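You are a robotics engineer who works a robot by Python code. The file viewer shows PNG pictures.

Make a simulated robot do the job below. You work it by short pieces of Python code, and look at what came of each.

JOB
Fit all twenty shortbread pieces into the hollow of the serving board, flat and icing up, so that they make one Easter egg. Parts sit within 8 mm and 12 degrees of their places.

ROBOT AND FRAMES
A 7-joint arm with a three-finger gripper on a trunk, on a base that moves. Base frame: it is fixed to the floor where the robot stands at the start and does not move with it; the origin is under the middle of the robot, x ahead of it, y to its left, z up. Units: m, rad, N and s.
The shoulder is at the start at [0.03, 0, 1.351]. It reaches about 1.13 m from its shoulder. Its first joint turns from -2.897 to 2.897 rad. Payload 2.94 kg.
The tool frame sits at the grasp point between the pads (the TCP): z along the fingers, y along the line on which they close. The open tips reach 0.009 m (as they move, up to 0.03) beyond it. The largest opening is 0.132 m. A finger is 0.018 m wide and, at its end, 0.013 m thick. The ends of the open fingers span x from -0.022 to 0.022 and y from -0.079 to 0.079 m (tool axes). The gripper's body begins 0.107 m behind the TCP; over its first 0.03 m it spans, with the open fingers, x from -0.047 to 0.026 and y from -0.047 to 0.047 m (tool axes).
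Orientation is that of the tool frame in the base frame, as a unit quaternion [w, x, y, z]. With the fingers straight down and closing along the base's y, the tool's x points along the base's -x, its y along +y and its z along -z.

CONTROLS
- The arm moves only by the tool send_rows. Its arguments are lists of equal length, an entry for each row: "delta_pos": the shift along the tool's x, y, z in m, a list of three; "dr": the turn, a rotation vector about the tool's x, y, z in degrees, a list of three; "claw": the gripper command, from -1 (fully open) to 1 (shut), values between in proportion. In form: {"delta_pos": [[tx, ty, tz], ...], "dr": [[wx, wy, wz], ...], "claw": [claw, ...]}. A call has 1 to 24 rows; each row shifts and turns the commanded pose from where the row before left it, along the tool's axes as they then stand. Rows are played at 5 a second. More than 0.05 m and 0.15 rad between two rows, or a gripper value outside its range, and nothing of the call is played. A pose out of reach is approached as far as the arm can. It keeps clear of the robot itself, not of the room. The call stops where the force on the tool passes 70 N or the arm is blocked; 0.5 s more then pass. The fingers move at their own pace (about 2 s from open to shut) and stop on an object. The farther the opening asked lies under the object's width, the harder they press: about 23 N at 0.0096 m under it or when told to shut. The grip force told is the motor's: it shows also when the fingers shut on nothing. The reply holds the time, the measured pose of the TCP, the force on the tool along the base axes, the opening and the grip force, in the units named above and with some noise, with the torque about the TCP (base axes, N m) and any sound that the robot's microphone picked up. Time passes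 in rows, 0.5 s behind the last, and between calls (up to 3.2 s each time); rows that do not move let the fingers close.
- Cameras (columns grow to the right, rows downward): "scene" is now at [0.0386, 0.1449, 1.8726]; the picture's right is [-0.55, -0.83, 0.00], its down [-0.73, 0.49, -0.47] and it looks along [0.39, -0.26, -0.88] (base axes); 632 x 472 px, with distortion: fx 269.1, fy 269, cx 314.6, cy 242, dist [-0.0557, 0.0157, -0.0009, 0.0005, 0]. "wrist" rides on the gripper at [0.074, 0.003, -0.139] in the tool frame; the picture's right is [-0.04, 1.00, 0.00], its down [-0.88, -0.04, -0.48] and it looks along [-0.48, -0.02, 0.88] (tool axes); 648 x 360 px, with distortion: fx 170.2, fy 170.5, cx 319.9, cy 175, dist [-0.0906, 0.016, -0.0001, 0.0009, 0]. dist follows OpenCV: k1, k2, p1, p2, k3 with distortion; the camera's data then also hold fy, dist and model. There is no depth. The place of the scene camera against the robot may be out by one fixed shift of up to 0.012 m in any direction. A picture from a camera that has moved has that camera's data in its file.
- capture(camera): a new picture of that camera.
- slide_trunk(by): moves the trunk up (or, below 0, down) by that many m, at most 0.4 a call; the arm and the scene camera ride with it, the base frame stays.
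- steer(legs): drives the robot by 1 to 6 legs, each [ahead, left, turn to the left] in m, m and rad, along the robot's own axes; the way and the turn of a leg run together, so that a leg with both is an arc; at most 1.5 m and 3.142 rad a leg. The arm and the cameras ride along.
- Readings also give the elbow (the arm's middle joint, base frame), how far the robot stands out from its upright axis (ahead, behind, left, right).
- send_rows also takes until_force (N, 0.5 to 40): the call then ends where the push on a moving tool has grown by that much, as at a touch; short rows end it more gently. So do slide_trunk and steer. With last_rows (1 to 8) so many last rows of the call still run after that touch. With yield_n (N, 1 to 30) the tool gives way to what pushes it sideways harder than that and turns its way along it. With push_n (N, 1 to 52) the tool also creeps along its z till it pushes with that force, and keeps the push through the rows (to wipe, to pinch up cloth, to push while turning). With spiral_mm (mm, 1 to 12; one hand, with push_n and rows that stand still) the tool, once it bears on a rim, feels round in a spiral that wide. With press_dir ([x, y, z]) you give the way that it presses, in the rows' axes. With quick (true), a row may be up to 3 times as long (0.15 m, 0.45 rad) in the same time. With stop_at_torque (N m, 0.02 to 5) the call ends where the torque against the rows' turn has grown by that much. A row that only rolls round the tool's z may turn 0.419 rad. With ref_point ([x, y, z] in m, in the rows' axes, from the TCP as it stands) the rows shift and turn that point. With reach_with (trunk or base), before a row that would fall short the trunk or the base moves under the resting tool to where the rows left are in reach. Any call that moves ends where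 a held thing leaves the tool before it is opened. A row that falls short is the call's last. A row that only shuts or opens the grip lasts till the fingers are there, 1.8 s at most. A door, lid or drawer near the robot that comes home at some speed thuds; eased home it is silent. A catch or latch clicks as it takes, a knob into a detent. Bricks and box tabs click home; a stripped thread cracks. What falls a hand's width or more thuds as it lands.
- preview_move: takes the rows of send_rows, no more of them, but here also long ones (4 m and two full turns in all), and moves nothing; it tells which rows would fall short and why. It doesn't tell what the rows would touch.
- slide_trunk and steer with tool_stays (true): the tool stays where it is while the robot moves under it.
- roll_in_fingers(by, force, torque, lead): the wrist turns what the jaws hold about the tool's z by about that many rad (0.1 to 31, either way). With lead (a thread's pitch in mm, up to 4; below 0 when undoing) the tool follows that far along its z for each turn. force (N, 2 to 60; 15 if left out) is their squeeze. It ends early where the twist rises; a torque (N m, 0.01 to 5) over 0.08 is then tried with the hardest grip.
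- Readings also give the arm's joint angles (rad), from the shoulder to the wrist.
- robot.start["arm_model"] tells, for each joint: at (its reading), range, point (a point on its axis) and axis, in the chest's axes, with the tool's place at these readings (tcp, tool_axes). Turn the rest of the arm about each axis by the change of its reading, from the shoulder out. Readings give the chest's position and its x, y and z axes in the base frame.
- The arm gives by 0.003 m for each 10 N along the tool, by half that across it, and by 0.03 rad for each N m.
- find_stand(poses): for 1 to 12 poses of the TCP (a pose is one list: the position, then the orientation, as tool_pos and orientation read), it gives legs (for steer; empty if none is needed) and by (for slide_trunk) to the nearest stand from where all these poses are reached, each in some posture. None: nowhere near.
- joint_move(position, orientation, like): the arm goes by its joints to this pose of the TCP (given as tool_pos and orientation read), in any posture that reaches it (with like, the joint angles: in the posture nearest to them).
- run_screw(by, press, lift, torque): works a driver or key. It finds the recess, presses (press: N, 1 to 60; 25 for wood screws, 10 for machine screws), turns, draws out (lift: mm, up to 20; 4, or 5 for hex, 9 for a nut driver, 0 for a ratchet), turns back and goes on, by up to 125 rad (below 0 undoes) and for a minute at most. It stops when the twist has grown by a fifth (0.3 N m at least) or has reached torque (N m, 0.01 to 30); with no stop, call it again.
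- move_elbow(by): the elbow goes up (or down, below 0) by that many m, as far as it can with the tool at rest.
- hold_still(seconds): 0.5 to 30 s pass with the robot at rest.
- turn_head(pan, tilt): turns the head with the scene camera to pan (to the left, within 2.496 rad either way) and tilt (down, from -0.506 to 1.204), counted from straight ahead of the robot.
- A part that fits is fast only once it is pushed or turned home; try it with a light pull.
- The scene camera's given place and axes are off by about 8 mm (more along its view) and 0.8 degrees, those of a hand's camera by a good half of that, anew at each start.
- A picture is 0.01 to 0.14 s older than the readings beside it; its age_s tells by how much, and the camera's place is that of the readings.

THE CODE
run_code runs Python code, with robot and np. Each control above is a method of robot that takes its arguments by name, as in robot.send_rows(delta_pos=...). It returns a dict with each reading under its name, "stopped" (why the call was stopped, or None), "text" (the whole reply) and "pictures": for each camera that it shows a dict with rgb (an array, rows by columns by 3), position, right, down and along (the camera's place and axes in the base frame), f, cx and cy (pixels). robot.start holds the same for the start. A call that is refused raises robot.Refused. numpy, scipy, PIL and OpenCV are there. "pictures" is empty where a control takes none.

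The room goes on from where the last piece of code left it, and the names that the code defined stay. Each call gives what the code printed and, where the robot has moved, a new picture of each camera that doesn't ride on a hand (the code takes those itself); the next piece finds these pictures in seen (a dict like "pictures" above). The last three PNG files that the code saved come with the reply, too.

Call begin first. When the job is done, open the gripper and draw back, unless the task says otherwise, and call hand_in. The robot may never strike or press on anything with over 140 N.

Request:
begin()

```text
The code runs in /workdir/runs/start0.
time_s: 0.0
tool_pos: [0.3869, -0.365, 1.2083]
orientation: [-0.001, 0.0, 1.0, 0.001]
contact_force: [0.0, 0.6, -0.4]
wrist_torque: [-0.02, 0.0, -0.03]
grip_width: 0.132
gripper_force: 0.1
joint angles: [0.801, 0.145, 0.4, 1.81, 0.002, 0.785, -0.801]
elbow: [0.1558, -0.1324, 1.7421]
trunk travel left (down, up): [-0.414, 0.126]
robot x, y, heading: [-0.0008, 0.0021, 0.005]
stands out: [0.453, 0.27, 0.27, 0.454]
chest position: [0.0036, -0.0023, 1.3509]
chest axes: [[1.0, 0.0, -0.0031], [0.0, 1.0, 0.0017], [0.0031, -0.0017, 1.0]]
head pan, tilt: [-0.588, 1.073]
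at 0 s; pictures: scene
```

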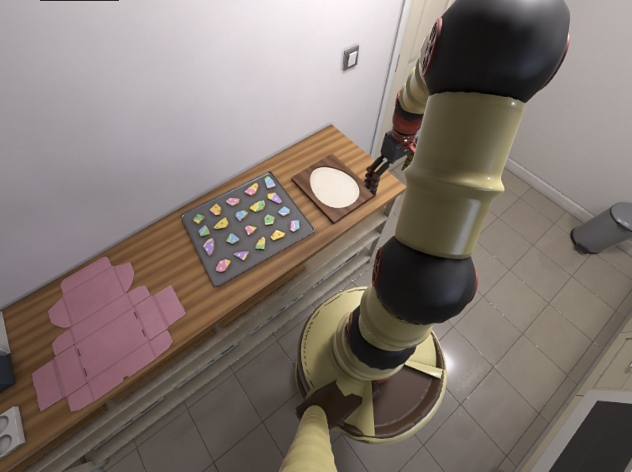

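```python
import time
s=robot.start
for k,v in s.items():
    if k!='pictures': print(k, v)
for c,p in s['pictures'].items():
    print(c,{k:(v if k!='rgb' else v.shape) for k,v in p.items()})
r=robot.capture(camera='wrist')
print(r['text'])
p=r['pictures']['wrist']
print({k:(v if k!='rgb' else v.shape) for k,v in p.items()})
from PIL import Image
import cv2
Image.fromarray(p['rgb']).resize((1296,720),Image.LANCZOS).save('w.png')
Image.fromarray(s['pictures']['scene']['rgb'][120:300,160:420]).resize((1300,900),Image.LANCZOS).save('s.png')
```

```text
stopped None
text time_s: 0.0
tool_pos: [0.3869, -0.365, 1.2083]
orientation: [-0.001, 0.0, 1.0, 0.001]
contact_force: [0.0, 0.6, -0.4]
wrist_torque: [-0.02, 0.0, -0.03]
grip_width: 0.132
gripper_force: 0.1
joint angles: [0.801, 0.145, 0.4, 1.81, 0.002, 0.785, -0.801]
elbow: [0.1558, -0.1324, 1.7421]
trunk travel left (down, up): [-0.414, 0.126]
robot x, y, heading: [-0.0008, 0.0021, 0.005]
stands out: [0.453, 0.27, 0.27, 0.454]
chest position: [0.0036, -0.0023, 1.3509]
chest axes: [[1.0, 0.0, -0.0031], [0.0, 1.0, 0.0017], [0.0031, -0.0017, 1.0]]
head pan, tilt: [-0.588, 1.073]
time_s 0.0
tool_pos [0.3869, -0.365, 1.2083]
orientation [-0.001, 0.0, 1.0, 0.001]
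contact_force [0.0, 0.6, -0.4]
wrist_torque [-0.02, 0.0, -0.03]
grip_width 0.132
gripper_force 0.1
joint angles [0.801, 0.145, 0.4, 1.81, 0.002, 0.785, -0.801]
elbow [0.1558, -0.1324, 1.7421]
trunk travel left (down, up) [-0.414, 0.126]
robot x, y, heading [-0.0008, 0.0021, 0.005]
stands out [0.453, 0.27, 0.27, 0.454]
chest position [0.0036, -0.0023, 1.3509]
chest axes [[1.0, 0.0, -0.0031], [0.0, 1.0, 0.0017], [0.0031, -0.0017, 1.0]]
head pan, tilt [-0.588, 1.073]
arm_model {'at': [0.80041, 0.14556, 0.39898, 1.80938, 0.00122, 0.78575, -0.80128], 'range': [[-2.86234, 2.86234], [-1.46608, 2.05949], [-0.45379, 1.65806], [0.03491, 2.56563], [-2.86234, 2.86234], [-2.00713, 2.00713], [-3.00197, 3.00197]], 'point': [[0.0264, 0.002, -0.1768], [0.0259, 0.0023, 0.0012], [0.0478, -0.0206, 0.2225], [0.1527, -0.129, 0.3927], [0.2385, -0.2173, 0.3294], [0.3777, -0.3604, 0.132], [0.378, -0.3606, 0.062]], 'axis': [[0.0031, -0.0017, -1.0], [0.7176, 0.6965, 0.001], [0.7176, 0.6965, 0.001], [0.7176, 0.6965, 0.001], [0.4957, -0.5097, -0.7032], [0.7182, 0.6958, 0.0019], [0.005, -0.0024, -1.0]], 'slides': [False, False, False, False, False, False, False], 'tcp': [0.379, -0.3611, -0.136], 'tool_axes': [[-1.0, 0.0, -0.005], [0.0, 1.0, -0.0024], [0.005, -0.0024, -1.0]]}
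scene {'position': array([0.0386, 0.1449, 1.8726]), 'right': array([-5.547e-01, -8.320e-01,  3.000e-04]), 'down': array([-0.7328,  0.4884, -0.4738]), 'along': array([ 0.394 , -0.263 , -0.8807]), 'f': 269.1, 'cx': 314.6, 'cy': 242.0, 'fy': 269.0, 'dist': array([-0.0557,  0.0157, -0.0009,  0.0005,  0.    ]), 'model': 'radial', 'age_s': 0.097, 'rgb': (472, 632, 3)}
wrist {'position': array([ 0.3133, -0.3628,  1.3477]), 'right': array([0.0431, 0.9991, 0.0013]), 'down': array([ 0.8788, -0.0385,  0.4756]), 'along': array([ 0.4752, -0.0194, -0.8796]), 'f': 170.2, 'cx': 319.9, 'cy': 175.0, 'fy': 170.5, 'dist': array([-0.0906,  0.016 , -0.0001,  0.0009,  0.    ]), 'model': 'radial', 'age_s': 0.095, 'rgb': (360, 648, 3)}
taken
{'position': array([ 0.3133, -0.3628,  1.3477]), 'right': array([0.0431, 0.9991, 0.0013]), 'down': array([ 0.8788, -0.0385,  0.4756]), 'along': array([ 0.4752, -0.0194, -0.8796]), 'f': 170.2, 'cx': 319.9, 'cy': 175.0, 'fy': 170.5, 'dist': array([-0.0906,  0.016 , -0.0001,  0.0009,  0.    ]), 'model': 'radial', 'age_s': 0.095, 'rgb': (360, 648, 3)}
at 0 s; pictures: w.png, s.png
```

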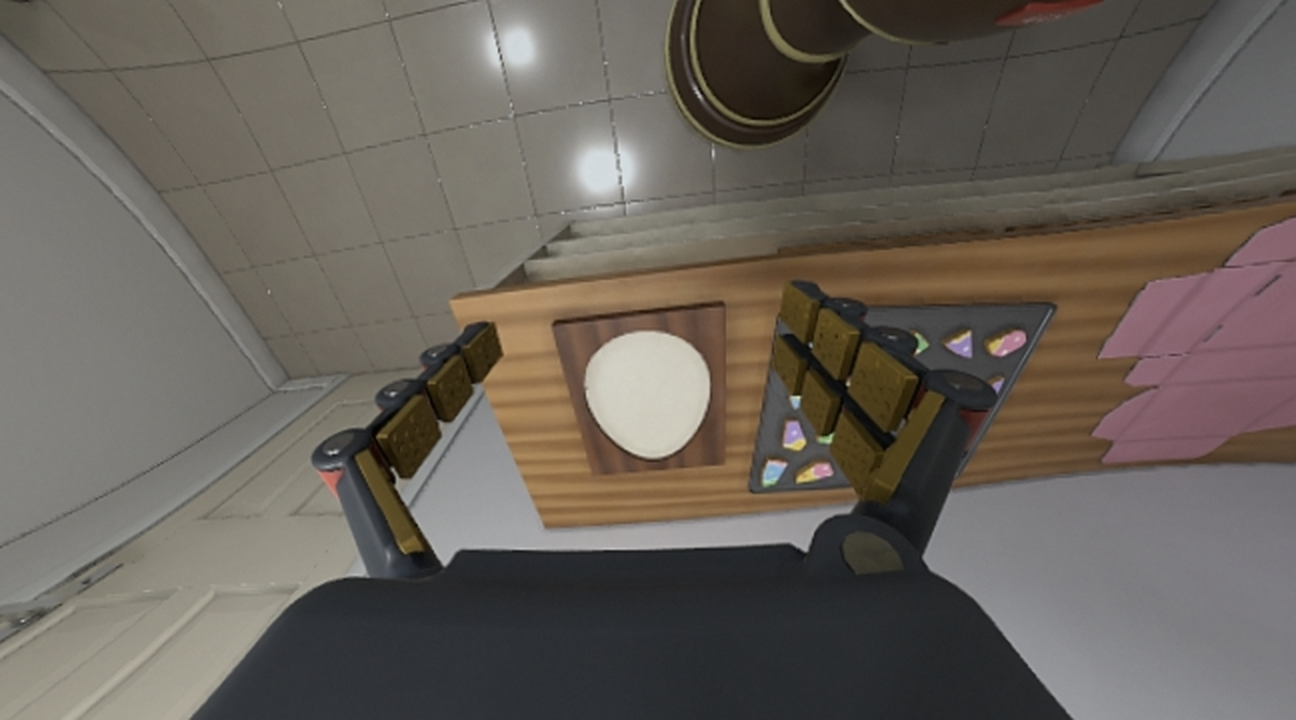

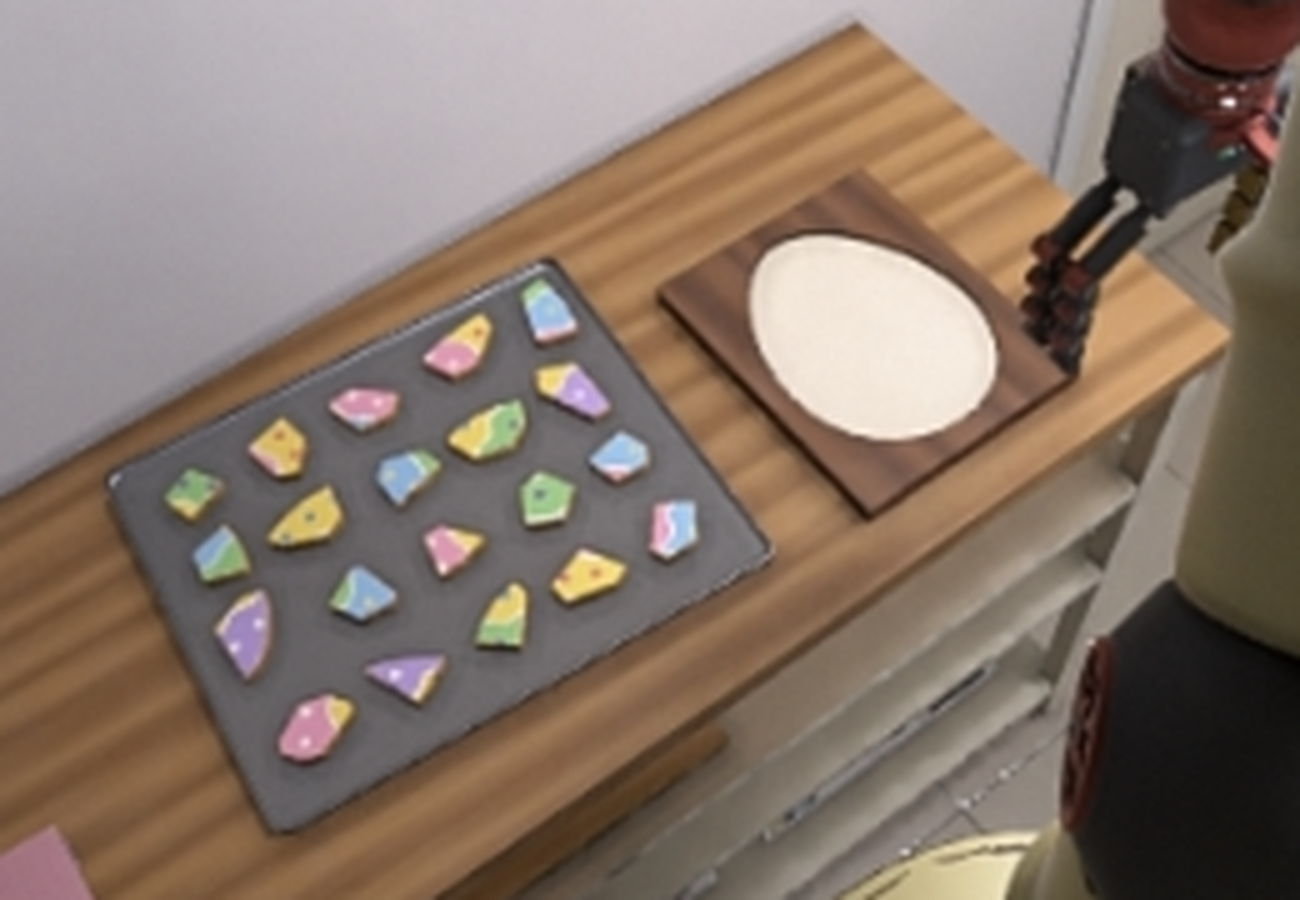

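```python
import pickle, os
from scipy.spatial.transform import Rotation as Rot
np.set_printoptions(precision=4,suppress=True,linewidth=150)
def Kof(p): return np.array([[p['f'],0,p['cx']],[0,p['fy'],p['cy']],[0,0,1.]])
def Rof(p): 
    R=np.array([p['right'],p['down'],p['along']]).T
    u,_,vt=np.linalg.svd(R); return u@vt
def undist(p,uv):
    uv=np.asarray(uv,float).reshape(-1,1,2)
    return cv2.undistortPointsIter(uv,Kof(p),np.array(p['dist']),None,None,(3,50,1e-9)).reshape(-1,2)
def rays(p,uv):
    n=undist(p,uv); d=np.c_[n,np.ones(len(n))]@Rof(p).T
    return d/np.linalg.norm(d,axis=1)[:,None]
def onplane(p,uv,z):
    d=rays(p,uv); o=np.array(p['position']); t=(z-o[2])/d[:,2]
    return o+d*t[:,None]
def proj(p,X):
    X=np.asarray(X,float).reshape(-1,3); c=(X-np.array(p['position']))@Rof(p)
    x=c[:,0]/c[:,2]; y=c[:,1]/c[:,2]; k1,k2,p1,p2,k3=p['dist']; r2=x*x+y*y
    rad=1+k1*r2+k2*r2*r2+k3*r2**3
    xd=x*rad+2*p1*x*y+p2*(r2+2*x*x); yd=y*rad+p1*(r2+2*y*y)+2*p2*x*y
    return np.c_[p['f']*xd+p['cx'],p['fy']*yd+p['cy']]
def tri(obs):
    A=np.zeros((3,3));b=np.zeros(3)
    for p,uv in obs:
        d=rays(p,uv)[0];M=np.eye(3)-np.outer(d,d);A+=M;b+=M@np.array(p['position'])
    X=np.linalg.solve(A,b)
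    return X,[np.linalg.norm(proj(p,X)[0]-uv) for p,uv in obs]
ps=s['pictures']['scene']; pw=p
S=lambda u,v:(160+u/5-.4,120+v/5-.4); W=lambda u,v:(u/2-.25,v/2-.25)
for n,a,b in [('board nl',S(868,512),W(724,303)),('board fl',S(658,292),W(725,464)),('board fr',S(862,170),W(592,474)),('board nr',S(1078,372),W(553,322)),('counter far',S(857,20),W(545,529)),('counter near',S(1232,335),W(452,298)),('tray fr',S(552,258),W(750,491)),('tray nl',S(275,833),W(1056,304))]:
    print(n,tri([(ps,a),(pw,b)]))
print(r.keys())
```

```text
board nl (array([ 0.4874, -0.2556,  0.9232]), [np.float64(2.5849302940502947), np.float64(4.021930260193986)])
board fl (array([ 0.7952, -0.2319,  0.9176]), [np.float64(2.058224100671363), np.float64(2.6282047453827335)])
board fr (array([ 0.822 , -0.4802,  0.9098]), [np.float64(2.6167066383672735), np.float64(3.4491855003665144)])
board nr (array([ 0.4935, -0.4815,  0.9466]), [np.float64(2.201388394294057), np.float64(3.684450214130971)])
counter far (array([ 1.0365, -0.6235,  0.8817]), [np.float64(2.811329128777973), np.float64(3.425456259083743)])
counter near (array([ 0.4183, -0.5534,  1.033 ]), [np.float64(0.7801946667241199), np.float64(1.633485269181671)])
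tray fr (array([ 0.8914, -0.1721,  0.9074]), [np.float64(2.784816614301393), np.float64(3.328991354745799)])
tray nl (array([0.5103, 0.2748, 0.9068]), [np.float64(2.875015263580975), np.float64(3.4849518125457384)])
dict_keys(['stopped', 'text', 'taken', 'pictures'])
at 0 s; pictures: none, as the robot has not moved
```

```python
Image.fromarray(ps['rgb'][150:472,100:480]).resize((380*3,322*3),Image.LANCZOS).save('s.png')
for q in [(0.86,0.24),(0.86,-0.15),(0.78,-0.36),(0.52,-0.12)]:
    print(q, robot.find_stand(poses=[[q[0],q[1],0.92,0,0,1,0],[q[0],q[1],1.02,0,0,1,0]])['text'])
print(onplane(ps,[S(1232,335),S(440,895),S(857,20),S(0,495)],0.9))
print(onplane(pw,[W(452,298),W(780,250),W(1290,200)],0.9))
```

```text
(0.86, 0.24) legs: [[0.15, -0.075, 0.0]]
by: -0.1
(0.86, -0.15) legs: [[0.15, -0.075, 0.0]]
by: -0.1
(0.78, -0.36) legs: [[0.15, -0.075, 0.0]]
by: 0.0
(0.52, -0.12) legs: []
by: 0.0
[[ 0.4814 -0.6621  0.9   ]
 [ 0.4131  0.1935  0.9   ]
 [ 1.0335 -0.6259  0.9   ]
 [ 0.9477  0.356   0.9   ]]
[[ 0.459  -0.6362  0.9   ]
 [ 0.4133 -0.1827  0.9   ]
 [ 0.3715  0.4744  0.9   ]]
at 0 s; pictures: scene, s.png
```

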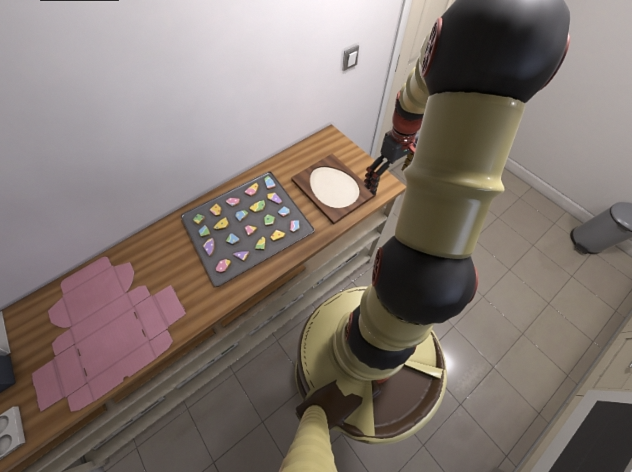

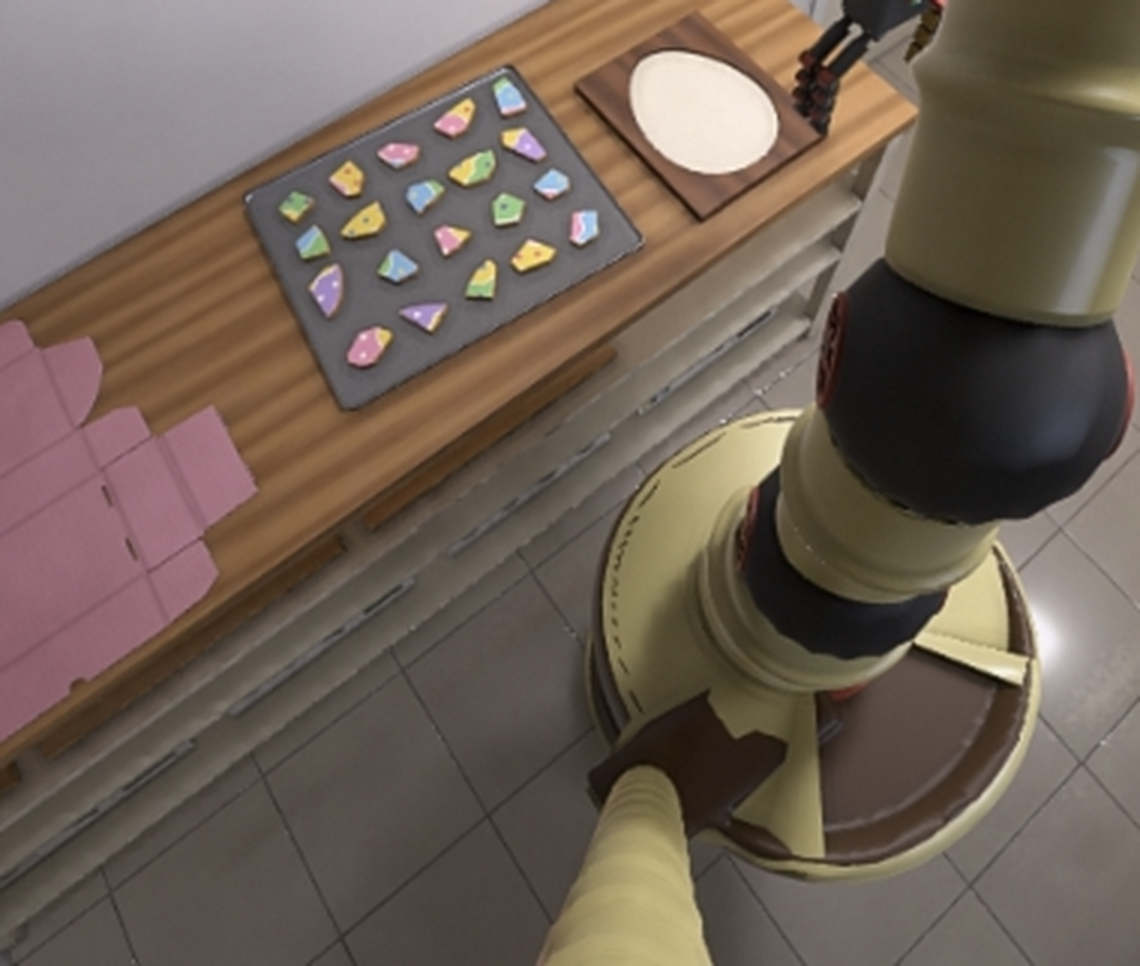

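```python
r=robot.steer(legs=[[0.09,-0.08,0.0]],until_force=20)
print(r['text'])
for q in [(0.86,0.24),(0.86,-0.15),(0.78,-0.36),(0.52,-0.12)]:
    print(q, robot.find_stand(poses=[[q[0],q[1],0.92,0,0,1,0],[q[0],q[1],1.02,0,0,1,0]])['text'])
```

```text
time_s: 3.1
tool_pos: [0.4734, -0.4453, 1.2094]
orientation: [-0.001, 0.0, 1.0, 0.001]
contact_force: [0.0, 0.3, 0.4]
wrist_torque: [0.01, 0.02, 0.01]
grip_width: 0.132
gripper_force: 0.1
joint angles: [0.801, 0.145, 0.4, 1.812, 0.002, 0.785, -0.801]
elbow: [0.2467, -0.212, 1.7436]
trunk travel left (down, up): [-0.414, 0.126]
robot x, y, heading: [0.0861, -0.0771, 0.001]
stands out: [0.451, 0.287, 0.27, 0.453]
chest position: [0.0917, -0.0818, 1.3499]
chest axes: [[1.0, 0.0001, -0.0026], [-0.0001, 1.0, 0.0015], [0.0026, -0.0015, 1.0]]
head pan, tilt: [-0.588, 1.073]
(0.86, 0.24) legs: [[0.0, 0.225, 0.0]]
by: -0.1
(0.86, -0.15) legs: [[0.075, -0.15, 0.0]]
by: 0.0
(0.78, -0.36) legs: [[0.0, -0.075, 0.0]]
by: -0.1
(0.52, -0.12) legs: []
by: 0.0
at 3 s; pictures: scene
```

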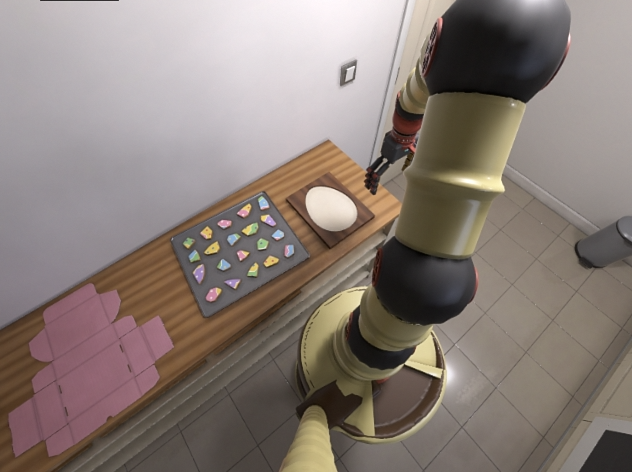

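```python
def q2R(q): return Rot.from_quat([q[1],q[2],q[3],q[0]]).as_matrix()
def R2q(R):
    q=Rot.from_matrix(R).as_quat(); return [q[3],q[0],q[1],q[2]]
RD=np.diag([-1.,1,-1])
def Rz(a): return Rot.from_euler('z',a,degrees=True).as_matrix()
def Ry(a): return Rot.from_euler('y',a,degrees=True).as_matrix()
def Rx(a): return Rot.from_euler('x',a,degrees=True).as_matrix()
def Rdown(yaw,tilt=0,side=0): return Rz(yaw)@RD@Ry(tilt)@Rx(side)
def yawof(R): return np.degrees(np.arctan2(-R[0,1],R[1,1]))
ST={'r':r,'claw':-1.0}
def pose(r=None):
    r=r or ST['r']; return np.array(r['tool_pos']),q2R(r['orientation'])
def mkrows(p0,R0,p1,R1,step=0.04,astep=7.5,via_yaw=None):
    d=np.array(p1)-p0
    if via_yaw is None:
        rv=Rot.from_matrix(R1@R0.T).as_rotvec(); ang=np.degrees(np.linalg.norm(rv))
        Rs=lambda t:Rot.from_rotvec(rv*t).as_matrix()@R0
    else:
        rv=Rot.from_matrix((Rz(via_yaw)@R0).T@R1).as_rotvec(); ang=abs(via_yaw)+np.degrees(np.linalg.norm(rv))
        Rs=lambda t:Rz(via_yaw*t)@R0@Rot.from_rotvec(rv*t).as_matrix()
    n=max(1,int(np.ceil(max(np.linalg.norm(d)/step,ang/astep))))
    dp=[];dr=[];Rp=R0
    for i in range(1,n+1):
        Rn=Rs(i/n); dp.append((Rp.T@d/n).tolist()); dr.append(np.degrees(Rot.from_matrix(Rp.T@Rn).as_rotvec()).tolist()); Rp=Rn
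    return dp,dr
p0,R0=pose()
for q in [(0.86,0.24,0.92),(0.86,0.24,1.0),(0.86,-0.15,0.92),(0.78,-0.36,0.92),(0.52,-0.12,0.92),(0.52,0.22,0.92)]:
    dp,dr=mkrows(p0,R0,q,Rdown(0),step=0.045)
    print(q,robot.preview_move(delta_pos=dp,dr=dr,claw=[-1]*len(dp))['text'])
```

```text
(0.86, 0.24, 0.92) every row is in reach
(0.86, 0.24, 1.0) every row is in reach
(0.86, -0.15, 0.92) every row is in reach
(0.78, -0.36, 0.92) every row is in reach
(0.52, -0.12, 0.92) every row is in reach
(0.52, 0.22, 0.92) every row is in reach
at 3 s; pictures: scene
```

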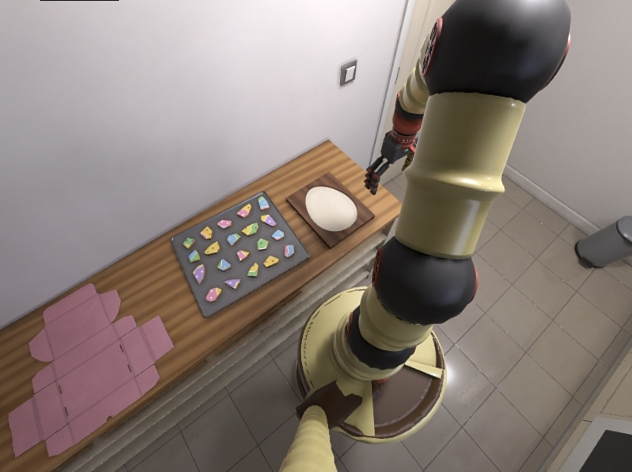

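```python
def send(dp,dr,claw=None,**kw):
    if claw is None: claw=ST['claw']
    cl=[claw]*len(dp) if np.isscalar(claw) else list(claw)
    r=None
    for i in range(0,len(dp),24):
        r=robot.send_rows(delta_pos=dp[i:i+24],dr=dr[i:i+24],claw=cl[i:i+24],**kw)
        ST['r']=r; ST['claw']=cl[min(i+23,len(cl)-1)]
        if r['stopped']: print('STOPPED:',r['stopped']); break
    return r
def goto(p1,R1=None,claw=None,step=0.035,astep=7.5,via_yaw=None,settle=1,**kw):
    p0,R0=pose()
    if R1 is None: R1=R0
    dp,dr=mkrows(p0,R0,p1,R1,step,astep,via_yaw)
    dp+= [[0,0,0]]*settle; dr+=[[0,0,0]]*settle
    return send(dp,dr,claw,**kw)
def err(p1,R1):
    p,R=pose(); return (p-p1)*1000, np.degrees(Rot.from_matrix(R@R1.T).as_rotvec())
PICS=[]
def snap(tag='',n=1):
    ims=[];ps_=[]
    for i in range(n):
        p=robot.capture(camera='wrist')['pictures']['wrist']; ims.append(p['rgb'].astype(np.float32)); ps_.append(p)
    p=dict(ps_[-1]); p['rgb']=np.clip(np.mean(ims,0)+.5,0,255).astype(np.uint8); p['tag']=tag
    p['r']={k:v for k,v in ST['r'].items() if k not in('pictures','text')}
    PICS.append(p); return p
def show(p,name='w.png',z=2,box=None):
    im=p['rgb'] if isinstance(p,dict) else p
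    if box: im=im[box[1]:box[3],box[0]:box[2]]
    Image.fromarray(im).resize((int(im.shape[1]*z),int(im.shape[0]*z)),Image.BICUBIC).save(name)
T=np.array([0.64,-0.36,1.03])
r=goto(T,Rdown(0)); print(r['text']); print(err(T,Rdown(0)))
for i in range(3):
    p=snap('b0'); print(p['position'],p['along'],p['right'],p['age_s'])
show(p)
for i in range(4):
    r=robot.hold_still(seconds=0.5); print(r['tool_pos'],r['orientation'],r['joint angles'],r['contact_force'],r['time_s'])
```

```text
time_s: 6.1
tool_pos: [0.6397, -0.3593, 1.0312]
orientation: [-0.001, 0.0, 1.0, 0.001]
contact_force: [-0.2, 0.5, 0.1]
wrist_torque: [0.0, 0.0, 0.03]
grip_width: 0.132
gripper_force: 0.0
joint angles: [0.494, 0.532, 0.485, 1.546, 0.003, 0.576, -0.496]
elbow: [0.4057, -0.2338, 1.6271]
joints allow a turn about the tool's z of: [3.491, -2.443]
trunk travel left (down, up): [-0.414, 0.126]
robot x, y, heading: [0.086, -0.0769, 0.001]
stands out: [0.617, 0.286, 0.27, 0.367]
chest position: [0.0957, -0.0821, 1.3493]
chest axes: [[1.0, 0.0001, -0.0046], [-0.0001, 1.0, 0.0013], [0.0046, -0.0013, 1.0]]
head pan, tilt: [-0.588, 1.073]
(array([-0.3,  0.7,  1.2]), array([0.1146, 0.1146, 0.    ]))
[ 0.5659 -0.3568  1.171 ] [ 0.474  -0.0184 -0.8804] [0.0443 0.9991 0.003 ] 0.077
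[ 0.5659 -0.3568  1.171 ] [ 0.474  -0.0184 -0.8804] [0.0443 0.9991 0.003 ] 0.077
[ 0.5659 -0.3568  1.171 ] [ 0.474  -0.0184 -0.8804] [0.0443 0.9991 0.003 ] 0.077
[0.6402, -0.3595, 1.031] [-0.001, 0.0, 1.0, 0.001] [0.494, 0.532, 0.483, 1.546, 0.003, 0.578, -0.496] [0.2, -0.6, 0.0] 6.6
[0.6397, -0.3595, 1.0311] [-0.001, 0.0, 1.0, 0.001] [0.494, 0.531, 0.485, 1.548, 0.003, 0.576, -0.497] [-0.3, -0.5, -0.2] 7.2
[0.6397, -0.3595, 1.0311] [-0.001, 0.0, 1.0, 0.001] [0.494, 0.531, 0.485, 1.548, 0.003, 0.576, -0.497] [1.0, 1.1, -0.1] 7.7
[0.6397, -0.3594, 1.0312] [-0.001, 0.0, 1.0, 0.001] [0.494, 0.531, 0.485, 1.548, 0.003, 0.576, -0.496] [-0.1, -0.5, 0.0] 8.2
at 8 s; pictures: scene, w.png
```

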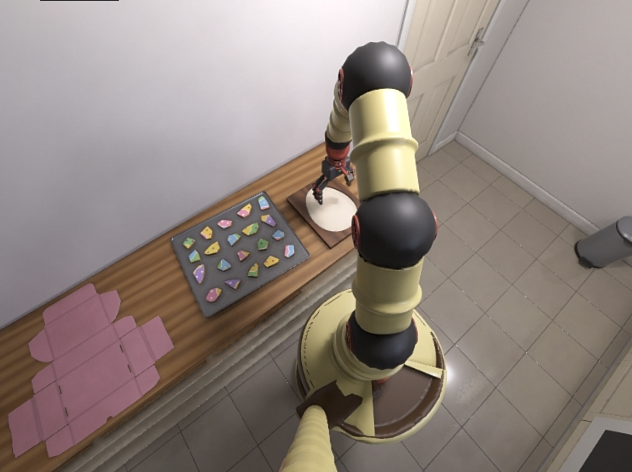

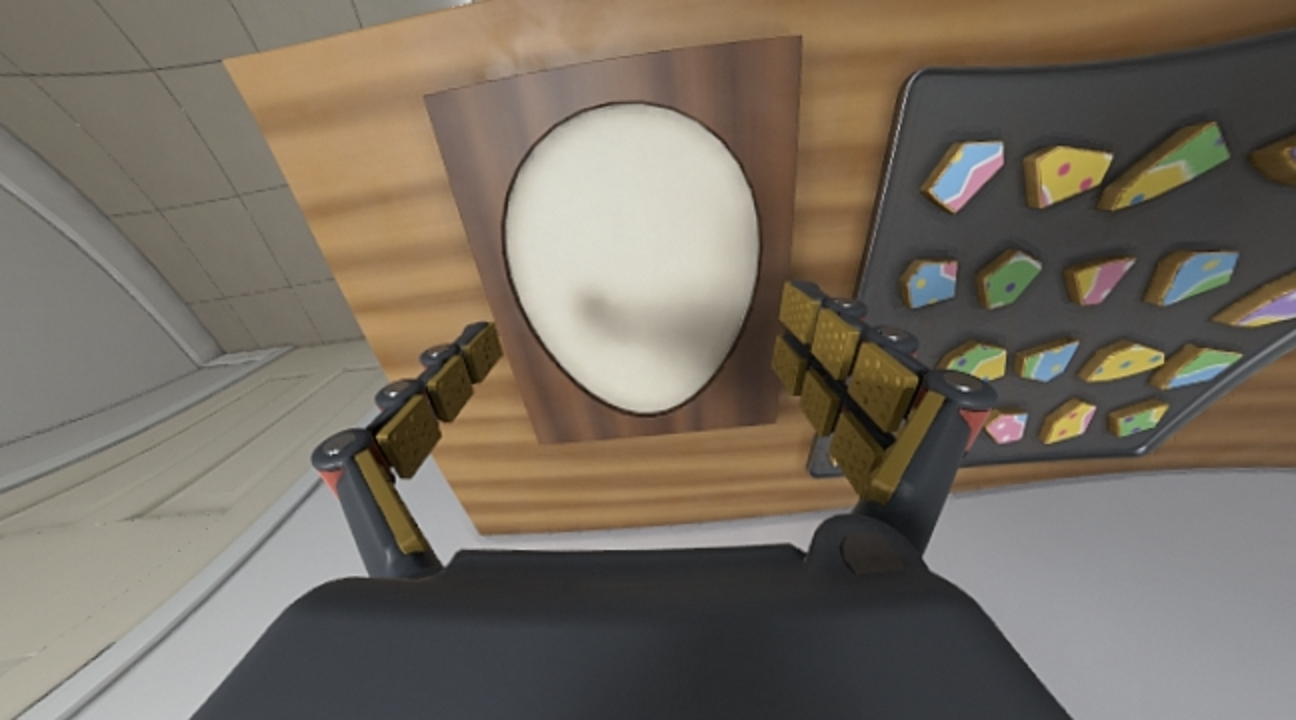

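```python
a=robot.capture(camera='wrist')['pictures']['wrist']['rgb'].astype(float); b=robot.capture(camera='wrist')['pictures']['wrist']['rgb'].astype(float)
print('diff between captures',np.std(a-b))
V=[]
for x,y in [(0.66,-0.1),(0.66,0.05),(0.66,0.2),(0.8,0.2),(0.8,0.05),(0.8,-0.1)]:
    T=np.array([x,y,1.0]); goto(T,Rdown(0),settle=2); V.append(snap('t1',n=2)); print(err(T,Rdown(0)))
show(V[1],'a.png'); show(V[4],'b.png')
```

```text
diff between captures 1.4560865441764856
(array([-0.2,  1.9, -1.3]), array([-0.1146,  0.    ,  0.    ]))
(array([-0.5, -2.2,  0.5]), array([-0.1146,  0.    ,  0.    ]))
(array([ 0.1, -2.1,  0.2]), array([-0.2292,  0.    ,  0.    ]))
(array([0.8, 2.1, 0.3]), array([0.2292, 0.    , 0.    ]))
(array([-0.2,  0.7,  0.9]), array([ 0.2292, -0.1146,  0.    ]))
(array([-2.3, -0.5, -0.2]), array([-0.3438,  0.    ,  0.    ]))
at 20 s; pictures: scene, a.png, b.png
```

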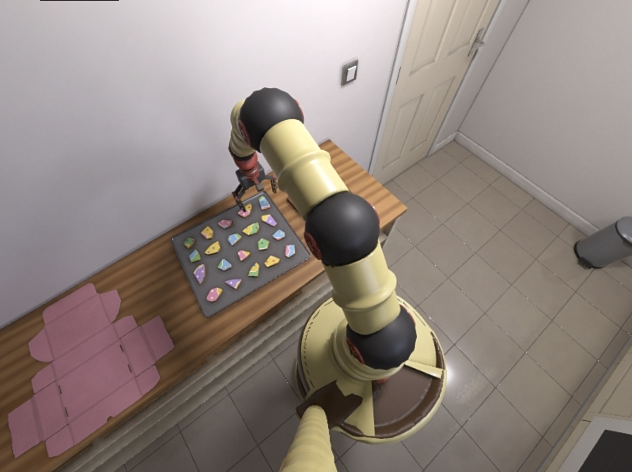

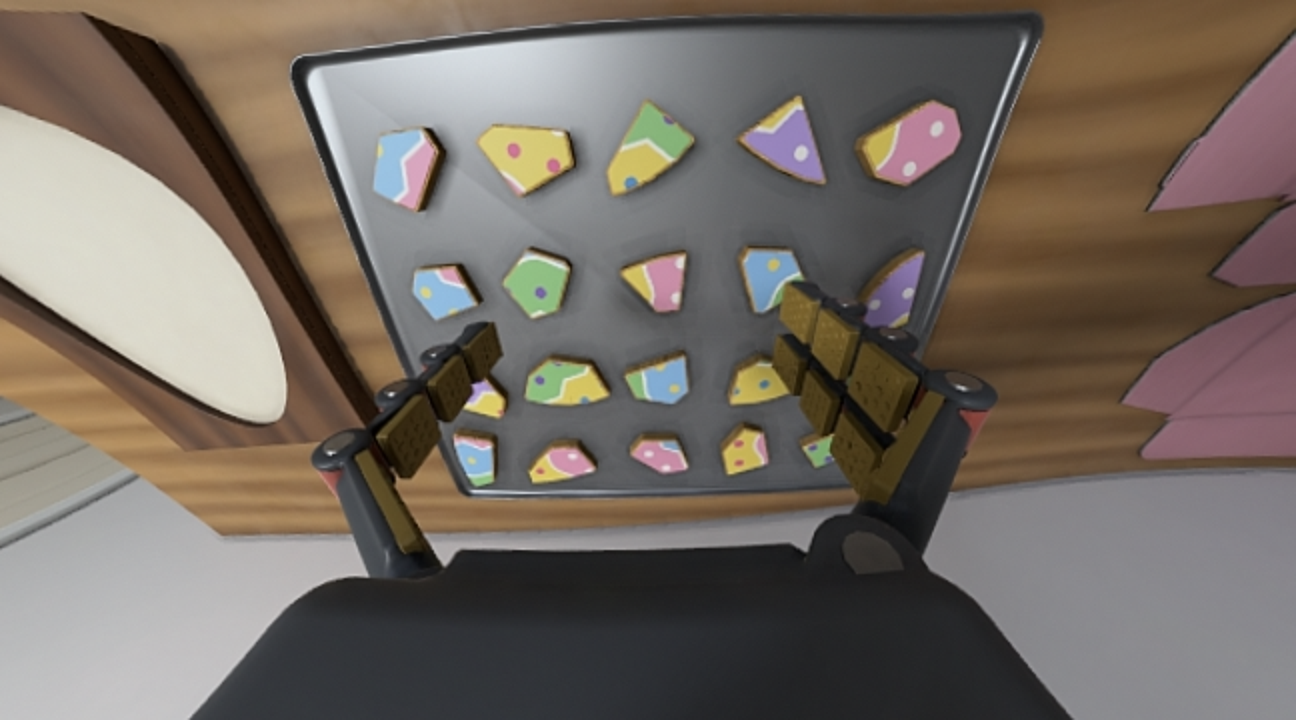

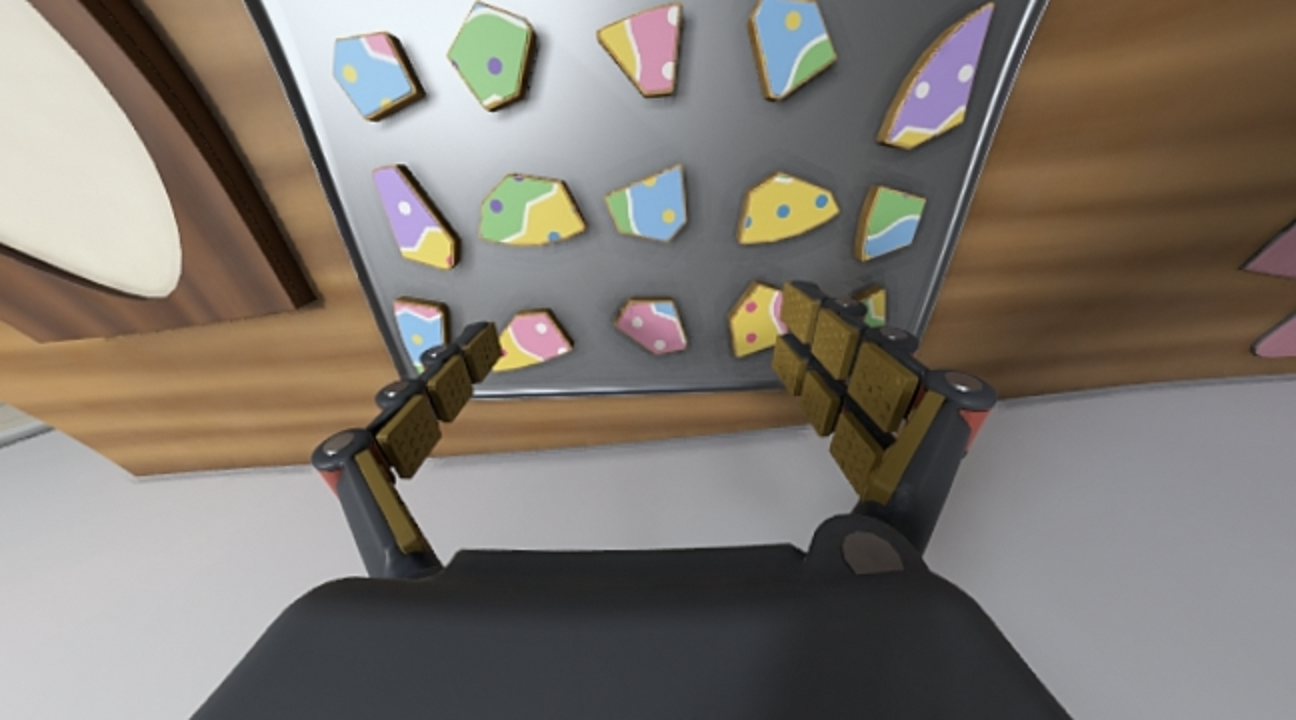

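```python
for a,b in [((541,292),(494,65)),((426,292),(349,73)),((539,380),(496,206)),((765,384),(783,211)),((773,264),(793,20))]:
    print(tri([(V[1],W(*a)),(V[4],W(*b))]))
def ortho(p,z,x0,x1,y0,y1,res=0.0005,img=None,interp=cv2.INTER_CUBIC):
    # picture: up = +x, left = +y
    xs=x1-(np.arange(int(round((x1-x0)/res)))+.5)*res; ys=y1-(np.arange(int(round((y1-y0)/res)))+.5)*res
    X,Y=np.meshgrid(xs,ys,indexing='ij'); P=np.c_[X.ravel(),Y.ravel(),np.full(X.size,z)]
    uv=proj(p,P).astype(np.float32)
    c=(P-np.array(p['position']))@Rof(p); bad=(c[:,2]<0.01)|((c[:,0]**2+c[:,1]**2)>9*c[:,2]**2); uv[bad]=-100
    return cv2.remap(p['rgb'] if img is None else img,uv[:,0].reshape(X.shape),uv[:,1].reshape(X.shape),interp)
o=[ortho(v,0.915,0.48,0.9,-0.2,0.3) for v in (V[1],V[4])]
Image.fromarray(np.hstack(o)).save('a.png')
```

```text
(array([ 0.662 , -0.0283,  0.8984]), [np.float64(0.1485326583103485), np.float64(0.19271133801677956)])
(array([ 0.6571, -0.1191,  0.8977]), [np.float64(0.09155368752771315), np.float64(0.1261550632963865)])
(array([ 0.7406, -0.0442,  0.8967]), [np.float64(0.2316866815914444), np.float64(0.2973658139364682)])
(array([0.7518, 0.1498, 0.8983]), [np.float64(0.1158331906650143), np.float64(0.14857544098592276)])
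(array([0.6478, 0.1427, 0.8989]), [np.float64(0.18100141851704268), np.float64(0.23943730173962927)])
at 20 s; pictures: a.png
```

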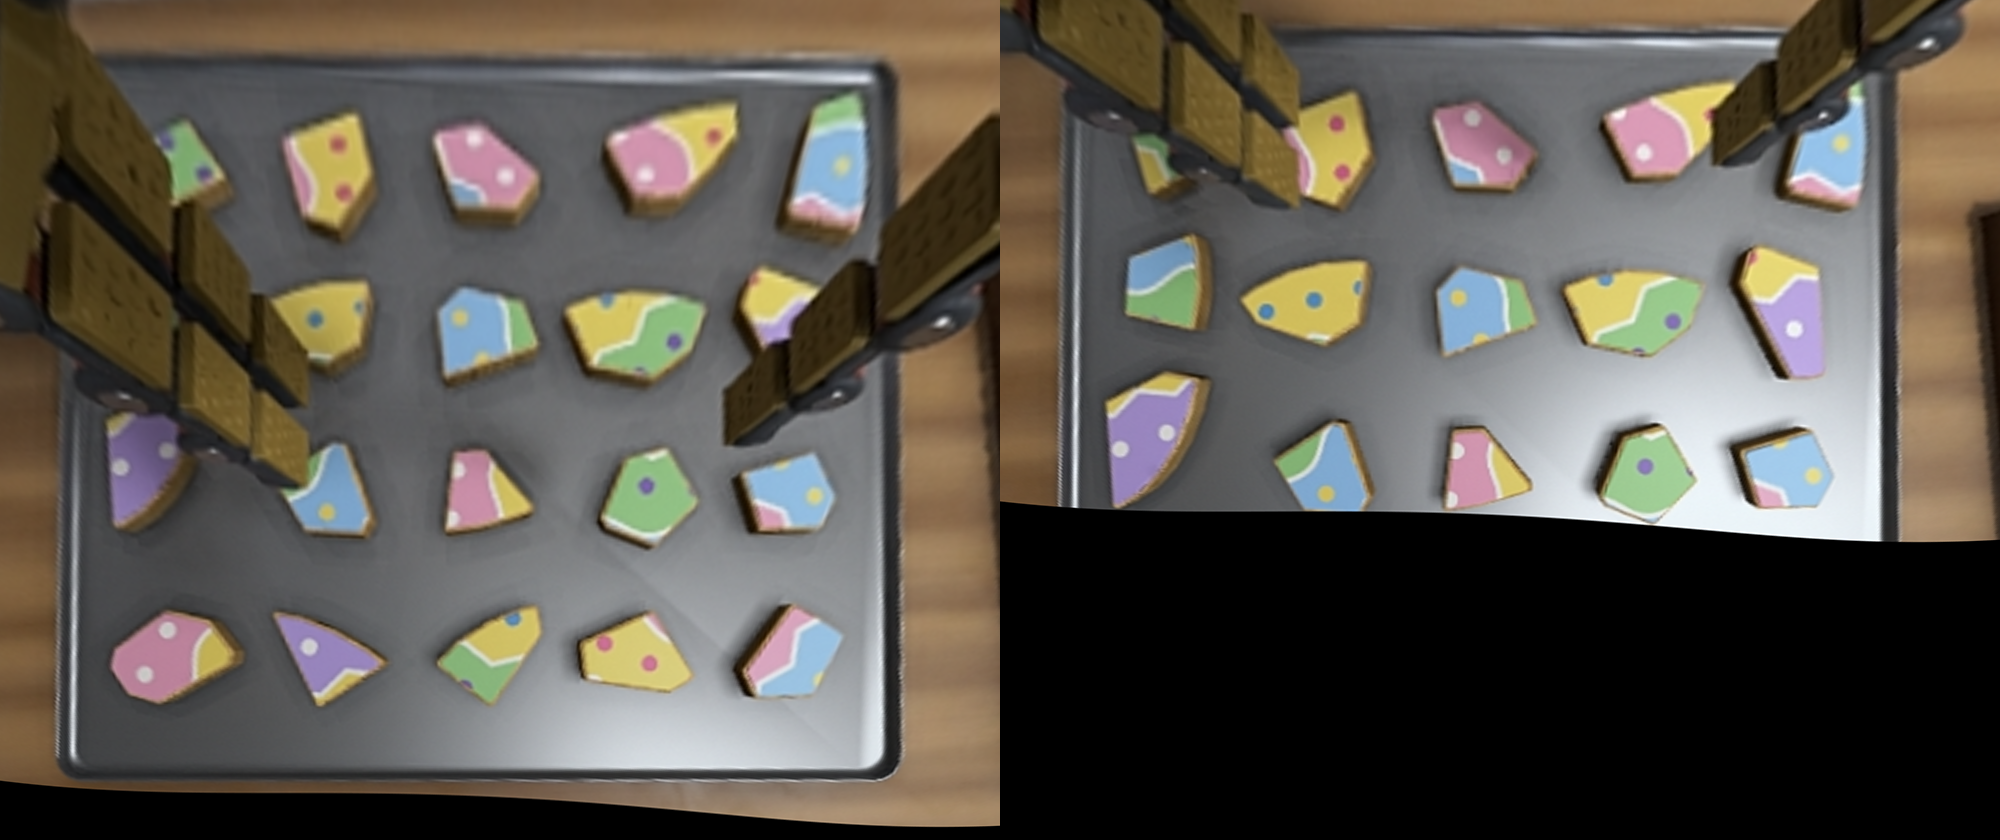

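```python
def cam_pose(p): return np.array(p['position']),Rof(p)
def rel(d,dr=(0,0,0),n=1,settle=2,**kw):
    p0,R0=pose(); dp=[(R0.T@np.array(d)/n).tolist()]*n+[[0,0,0]]*settle; drr=[(R0.T@np.array(dr)/n).tolist()]*n+[[0,0,0]]*settle
    return send(dp,drr,**kw)
goto([0.7,0.0,0.98],Rdown(0),settle=2)
last=pose()[0]; print(last)
for d in [(0,0,0),(0,0,0),(0,.001,0),(0,.001,0),(0,.001,0),(0,-.001,0),(0,-.001,0),(0,-.001,0),(0,-.001,0),(0,0.02,0),(0,-0.02,0),(.001,0,0),(.001,0,0),(.001,0,0),(-.001,0,0),(-.001,0,0),(-.001,0,0),(0,0,-.001),(0,0,-.001),(0,0,-.001),(0,0,.001),(0,0,.001),(0,0,.001)]:
    r=rel(d); p=pose()[0]; print(np.array(d)*1000,(p-last)*1000,r['orientation'],r['joint angles'],r['time_s']); last=p
```

```text
[0.7023 0.0008 0.9788]
[0 0 0] [0. 0. 0.] [0.001, 0.001, 1.0, 0.002] [-0.134, 0.586, 0.56, 1.485, 0.007, 0.504, 0.129] 22.6
[0 0 0] [0.  0.  0.1] [0.001, 0.001, 1.0, 0.002] [-0.134, 0.586, 0.56, 1.485, 0.007, 0.504, 0.129] 23.3
[0. 1. 0.] [ 0.2 -0.1  0.5] [0.001, 0.001, 1.0, 0.001] [-0.136, 0.585, 0.56, 1.485, 0.007, 0.504, 0.131] 24.0
[0. 1. 0.] [-0.8  1.5  1.6] [0.001, 0.001, 1.0, 0.001] [-0.138, 0.585, 0.56, 1.487, 0.007, 0.504, 0.133] 24.7
[0. 1. 0.] [-0.1 -0.5 -1.6] [0.001, 0.001, 1.0, 0.002] [-0.14, 0.585, 0.559, 1.485, 0.007, 0.506, 0.134] 25.4
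[ 0. -1.  0.] [ 0.2  1.7 -0.3] [0.001, 0.001, 1.0, 0.002] [-0.138, 0.583, 0.559, 1.487, 0.007, 0.506, 0.133] 26.1
[ 0. -1.  0.] [ 0.8 -2.8  1.7] [0.001, 0.001, 1.0, 0.002] [-0.136, 0.581, 0.56, 1.489, 0.007, 0.504, 0.131] 26.8
[ 0. -1.  0.] [-1.1 -1.6 -0.2] [0.001, 0.001, 1.0, 0.002] [-0.133, 0.581, 0.56, 1.489, 0.007, 0.506, 0.127] 27.5
[ 0. -1.  0.] [ 0.7  0.4 -1.1] [0.001, 0.001, 1.0, 0.002] [-0.133, 0.581, 0.56, 1.489, 0.007, 0.504, 0.127] 28.2
[ 0. 20.  0.] [ 0.  20.8  1. ] [0.001, 0.0, 1.0, 0.0] [-0.168, 0.586, 0.557, 1.48, 0.003, 0.511, 0.164] 28.9
[  0. -20.   0.] [ -0.5 -21.    0.8] [0.001, 0.0, 1.0, 0.001] [-0.133, 0.593, 0.56, 1.487, 0.007, 0.494, 0.127] 30.0
[1. 0. 0.] [ 1.5 -1.5 -0.6] [0.0, 0.001, 1.0, 0.001] [-0.131, 0.597, 0.56, 1.482, 0.007, 0.496, 0.126] 30.7
[1. 0. 0.] [ 1.7  1.4 -1. ] [0.0, 0.001, 1.0, 0.001] [-0.131, 0.599, 0.559, 1.478, 0.007, 0.499, 0.126] 31.4
[1. 0. 0.] [0.4 0.  0.1] [0.0, 0.001, 1.0, 0.001] [-0.131, 0.602, 0.557, 1.477, 0.007, 0.499, 0.126] 32.1
[-1.  0.  0.] [-1.7  0.   0.3] [0.0, 0.001, 1.0, 0.001] [-0.131, 0.6, 0.559, 1.478, 0.007, 0.497, 0.126] 32.8
[-1.  0.  0.] [-0.8 -1.2  1. ] [0.0, 0.001, 1.0, 0.001] [-0.131, 0.597, 0.56, 1.482, 0.007, 0.496, 0.126] 33.5
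[-1.  0.  0.] [-0.5  0.3  0.8] [0.0, 0.001, 1.0, 0.001] [-0.131, 0.595, 0.56, 1.484, 0.007, 0.496, 0.126] 34.2
[ 0.  0. -1.] [-0.4 -0.3 -3.1] [0.0, 0.001, 1.0, 0.001] [-0.131, 0.599, 0.562, 1.484, 0.007, 0.492, 0.126] 35.1
[ 0.  0. -1.] [0.  0.1 0.1] [0.0, 0.001, 1.0, 0.001] [-0.131, 0.599, 0.562, 1.484, 0.007, 0.492, 0.126] 35.7
[ 0.  0. -1.] [ 0.4 -0.1 -0.6] [0.0, 0.001, 1.0, 0.001] [-0.131, 0.6, 0.562, 1.482, 0.007, 0.49, 0.126] 36.6
[0. 0. 1.] [0.  0.1 0. ] [0.0, 0.001, 1.0, 0.001] [-0.131, 0.6, 0.562, 1.482, 0.007, 0.49, 0.126] 37.3
[0. 0. 1.] [-0.4  0.6 -0.1] [0.0, 0.001, 1.0, 0.001] [-0.131, 0.597, 0.562, 1.484, 0.007, 0.492, 0.126] 38.0
[0. 0. 1.] [ 0.6 -0.7  2. ] [0.0, 0.001, 1.0, 0.001] [-0.131, 0.597, 0.56, 1.484, 0.007, 0.494, 0.126] 38.7
at 39 s; pictures: scene
```

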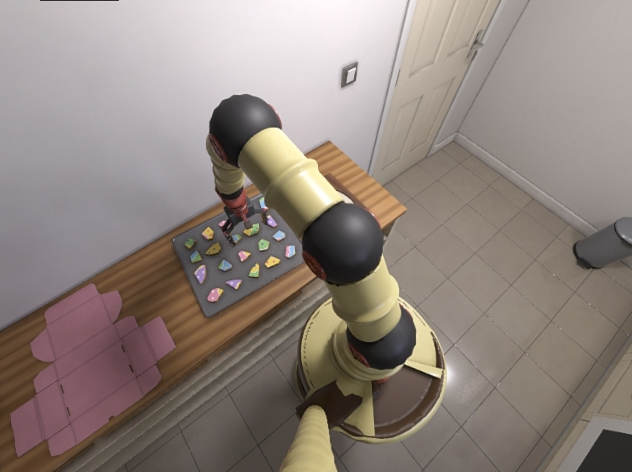

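```python
ST['cp']=pose()[0].copy(); ST['cR']=pose()[1].copy()
LOG=[]
def cmd(): return ST['cp'].copy(),ST['cR'].copy()
def send(dp,dr,claw=None,**kw):
    if claw is None: claw=ST['claw']
    cl=[claw]*len(dp) if np.isscalar(claw) else list(claw)
    cl=[float(c) for c in cl]
    r=None
    for i in range(0,len(dp),24):
        r=robot.send_rows(delta_pos=dp[i:i+24],dr=dr[i:i+24],claw=cl[i:i+24],**kw)
        ST['r']=r; ST['claw']=cl[min(i+23,len(cl)-1)]
        if r['stopped']:
            print('STOPPED:',r['stopped']); ST['cp'],ST['cR']=pose(r); break
        for a,b in zip(dp[i:i+24],dr[i:i+24]):
            ST['cp']=ST['cp']+ST['cR']@np.array(a,float); ST['cR']=ST['cR']@Rot.from_rotvec(np.radians(b)).as_matrix()
    for ln in r['text'].split('\n'):
        if any(w in ln.lower() for w in ('sound','heard','short','thud','click')): print('  >>',ln)
    LOG.append((cmd(),pose(r),r['time_s']))
    return r
def goto(p1,R1=None,claw=None,step=0.035,astep=7.5,settle=2,**kw):
    p0,R0=cmd()
    if R1 is None: R1=R0
    elif np.isscalar(R1): 
        vy=R1-ST.get('yaw',0); ST['yaw']=R1; R1=Rdown(R1)
        dp,dr=mkrows(p0,R0,p1,R1,step,astep,vy)
        return send(dp+[[0,0,0]]*settle,dr+[[0,0,0]]*settle,claw,**kw)
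    elif isinstance(R1,tuple):
        vy=R1[0]-ST.get('yaw',0); ST['yaw']=R1[0]; R1=Rdown(*R1)
        dp,dr=mkrows(p0,R0,p1,R1,step,astep,vy)
        return send(dp+[[0,0,0]]*settle,dr+[[0,0,0]]*settle,claw,**kw)
    dp,dr=mkrows(p0,R0,p1,R1,step,astep,None)
    return send(dp+[[0,0,0]]*settle,dr+[[0,0,0]]*settle,claw,**kw)
def rel(d,n=1,settle=2,**kw):
    p0,R0=cmd(); dp=[(R0.T@np.array(d)/n).tolist()]*n+[[0,0,0]]*settle
    return send(dp,[[0,0,0]]*len(dp),**kw)
def snap(tag='',n=2):
    ims=[]
    for i in range(n):
        p=robot.capture(camera='wrist')['pictures']['wrist']; ims.append(p['rgb'].astype(np.float32))
    p=dict(p); p['rgb']=np.clip(np.mean(ims,0)+.5,0,255).astype(np.uint8); p['tag']=tag
    p['r']={k:v for k,v in ST['r'].items() if k not in('pictures','text')}; p['cmd']=cmd(); p['claw']=ST['claw']
    p['pos0']=np.array(p['position']); p['R0']=Rof(p)
    PICS.append(p); return p
ST['yaw']=0
CAL=[]
xs=[0.625,0.725,0.81,0.86]; ys=[-0.12,-0.035,0.05,0.14,0.22]
for i,x in enumerate(xs):
    for y in (ys if i%2==0 else ys[::-1]):
        goto([x,y,0.945],0); CAL.append(snap('grid',n=3)); print(x,y,err(*cmd()))
show(CAL[7],'a.png')
```

```text
0.625 -0.12 (array([0.7, 2.4, 0.2]), array([ 0.1146, -0.    , -0.1146]))
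0.625 -0.035 (array([0.4, 1.3, 0.7]), array([ 0.1146,  0.    , -0.1146]))
0.625 0.05 (array([ 0. , -0.2,  0.2]), array([ 0.1146,  0.    , -0.1146]))
0.625 0.14 (array([ 0.3, -0.5, -0.4]), array([ 0.1146,  0.    , -0.1146]))
0.625 0.22 (array([-3.1,  1.7, -0.4]), array([ 0.1146,  0.    , -0.1146]))
0.725 0.22 (array([-1.4, -1.2, -0.4]), array([ 0.1146, -0.    , -0.    ]))
0.725 0.14 (array([-1.3,  1.4, -0.5]), array([ 0.1146, -0.    , -0.    ]))
0.725 0.05 (array([0. , 0.6, 0.8]), array([ 0.    , -0.1146,  0.1146]))
0.725 -0.035 (array([-1.8,  2.4,  0.2]), array([ 0.1146, -0.1146,  0.2292]))
0.725 -0.12 (array([-1.8,  1.9, -0. ]), array([ 0.    , -0.1146,  0.1146]))
0.81 -0.12 (array([-1.9,  2.7,  0.4]), array([-0.    , -0.    ,  0.1146]))
0.81 -0.035 (array([-1.2,  0.3, -2.8]), array([-0.1146, -0.1146,  0.1146]))
0.81 0.05 (array([ 0.7,  1.5, -0.8]), array([ 0.    , -0.1146,  0.1146]))
0.81 0.14 (array([-0.2,  2.7, -0.6]), array([ 0.    , -0.1146,  0.1146]))
0.81 0.22 (array([-2.5,  1.3,  0.2]), array([-0.1146, -0.1146,  0.1146]))
0.86 0.22 (array([-3. ,  3.3,  2.4]), array([ 0.    , -0.1146,  0.1146]))
0.86 0.14 (array([-0.2,  3.6,  0.6]), array([ 0.    , -0.1146,  0.1146]))
0.86 0.05 (array([0.5, 3.8, 0.2]), array([-0.    , -0.1146,  0.2292]))
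0.86 -0.035 (array([-1.6,  1.1,  0.5]), array([ 0.    , -0.1146,  0.1146]))
0.86 -0.12 (array([0.7, 2.4, 0.8]), array([ 0.    , -0.1146,  0.1146]))
at 65 s; pictures: scene, a.png
```

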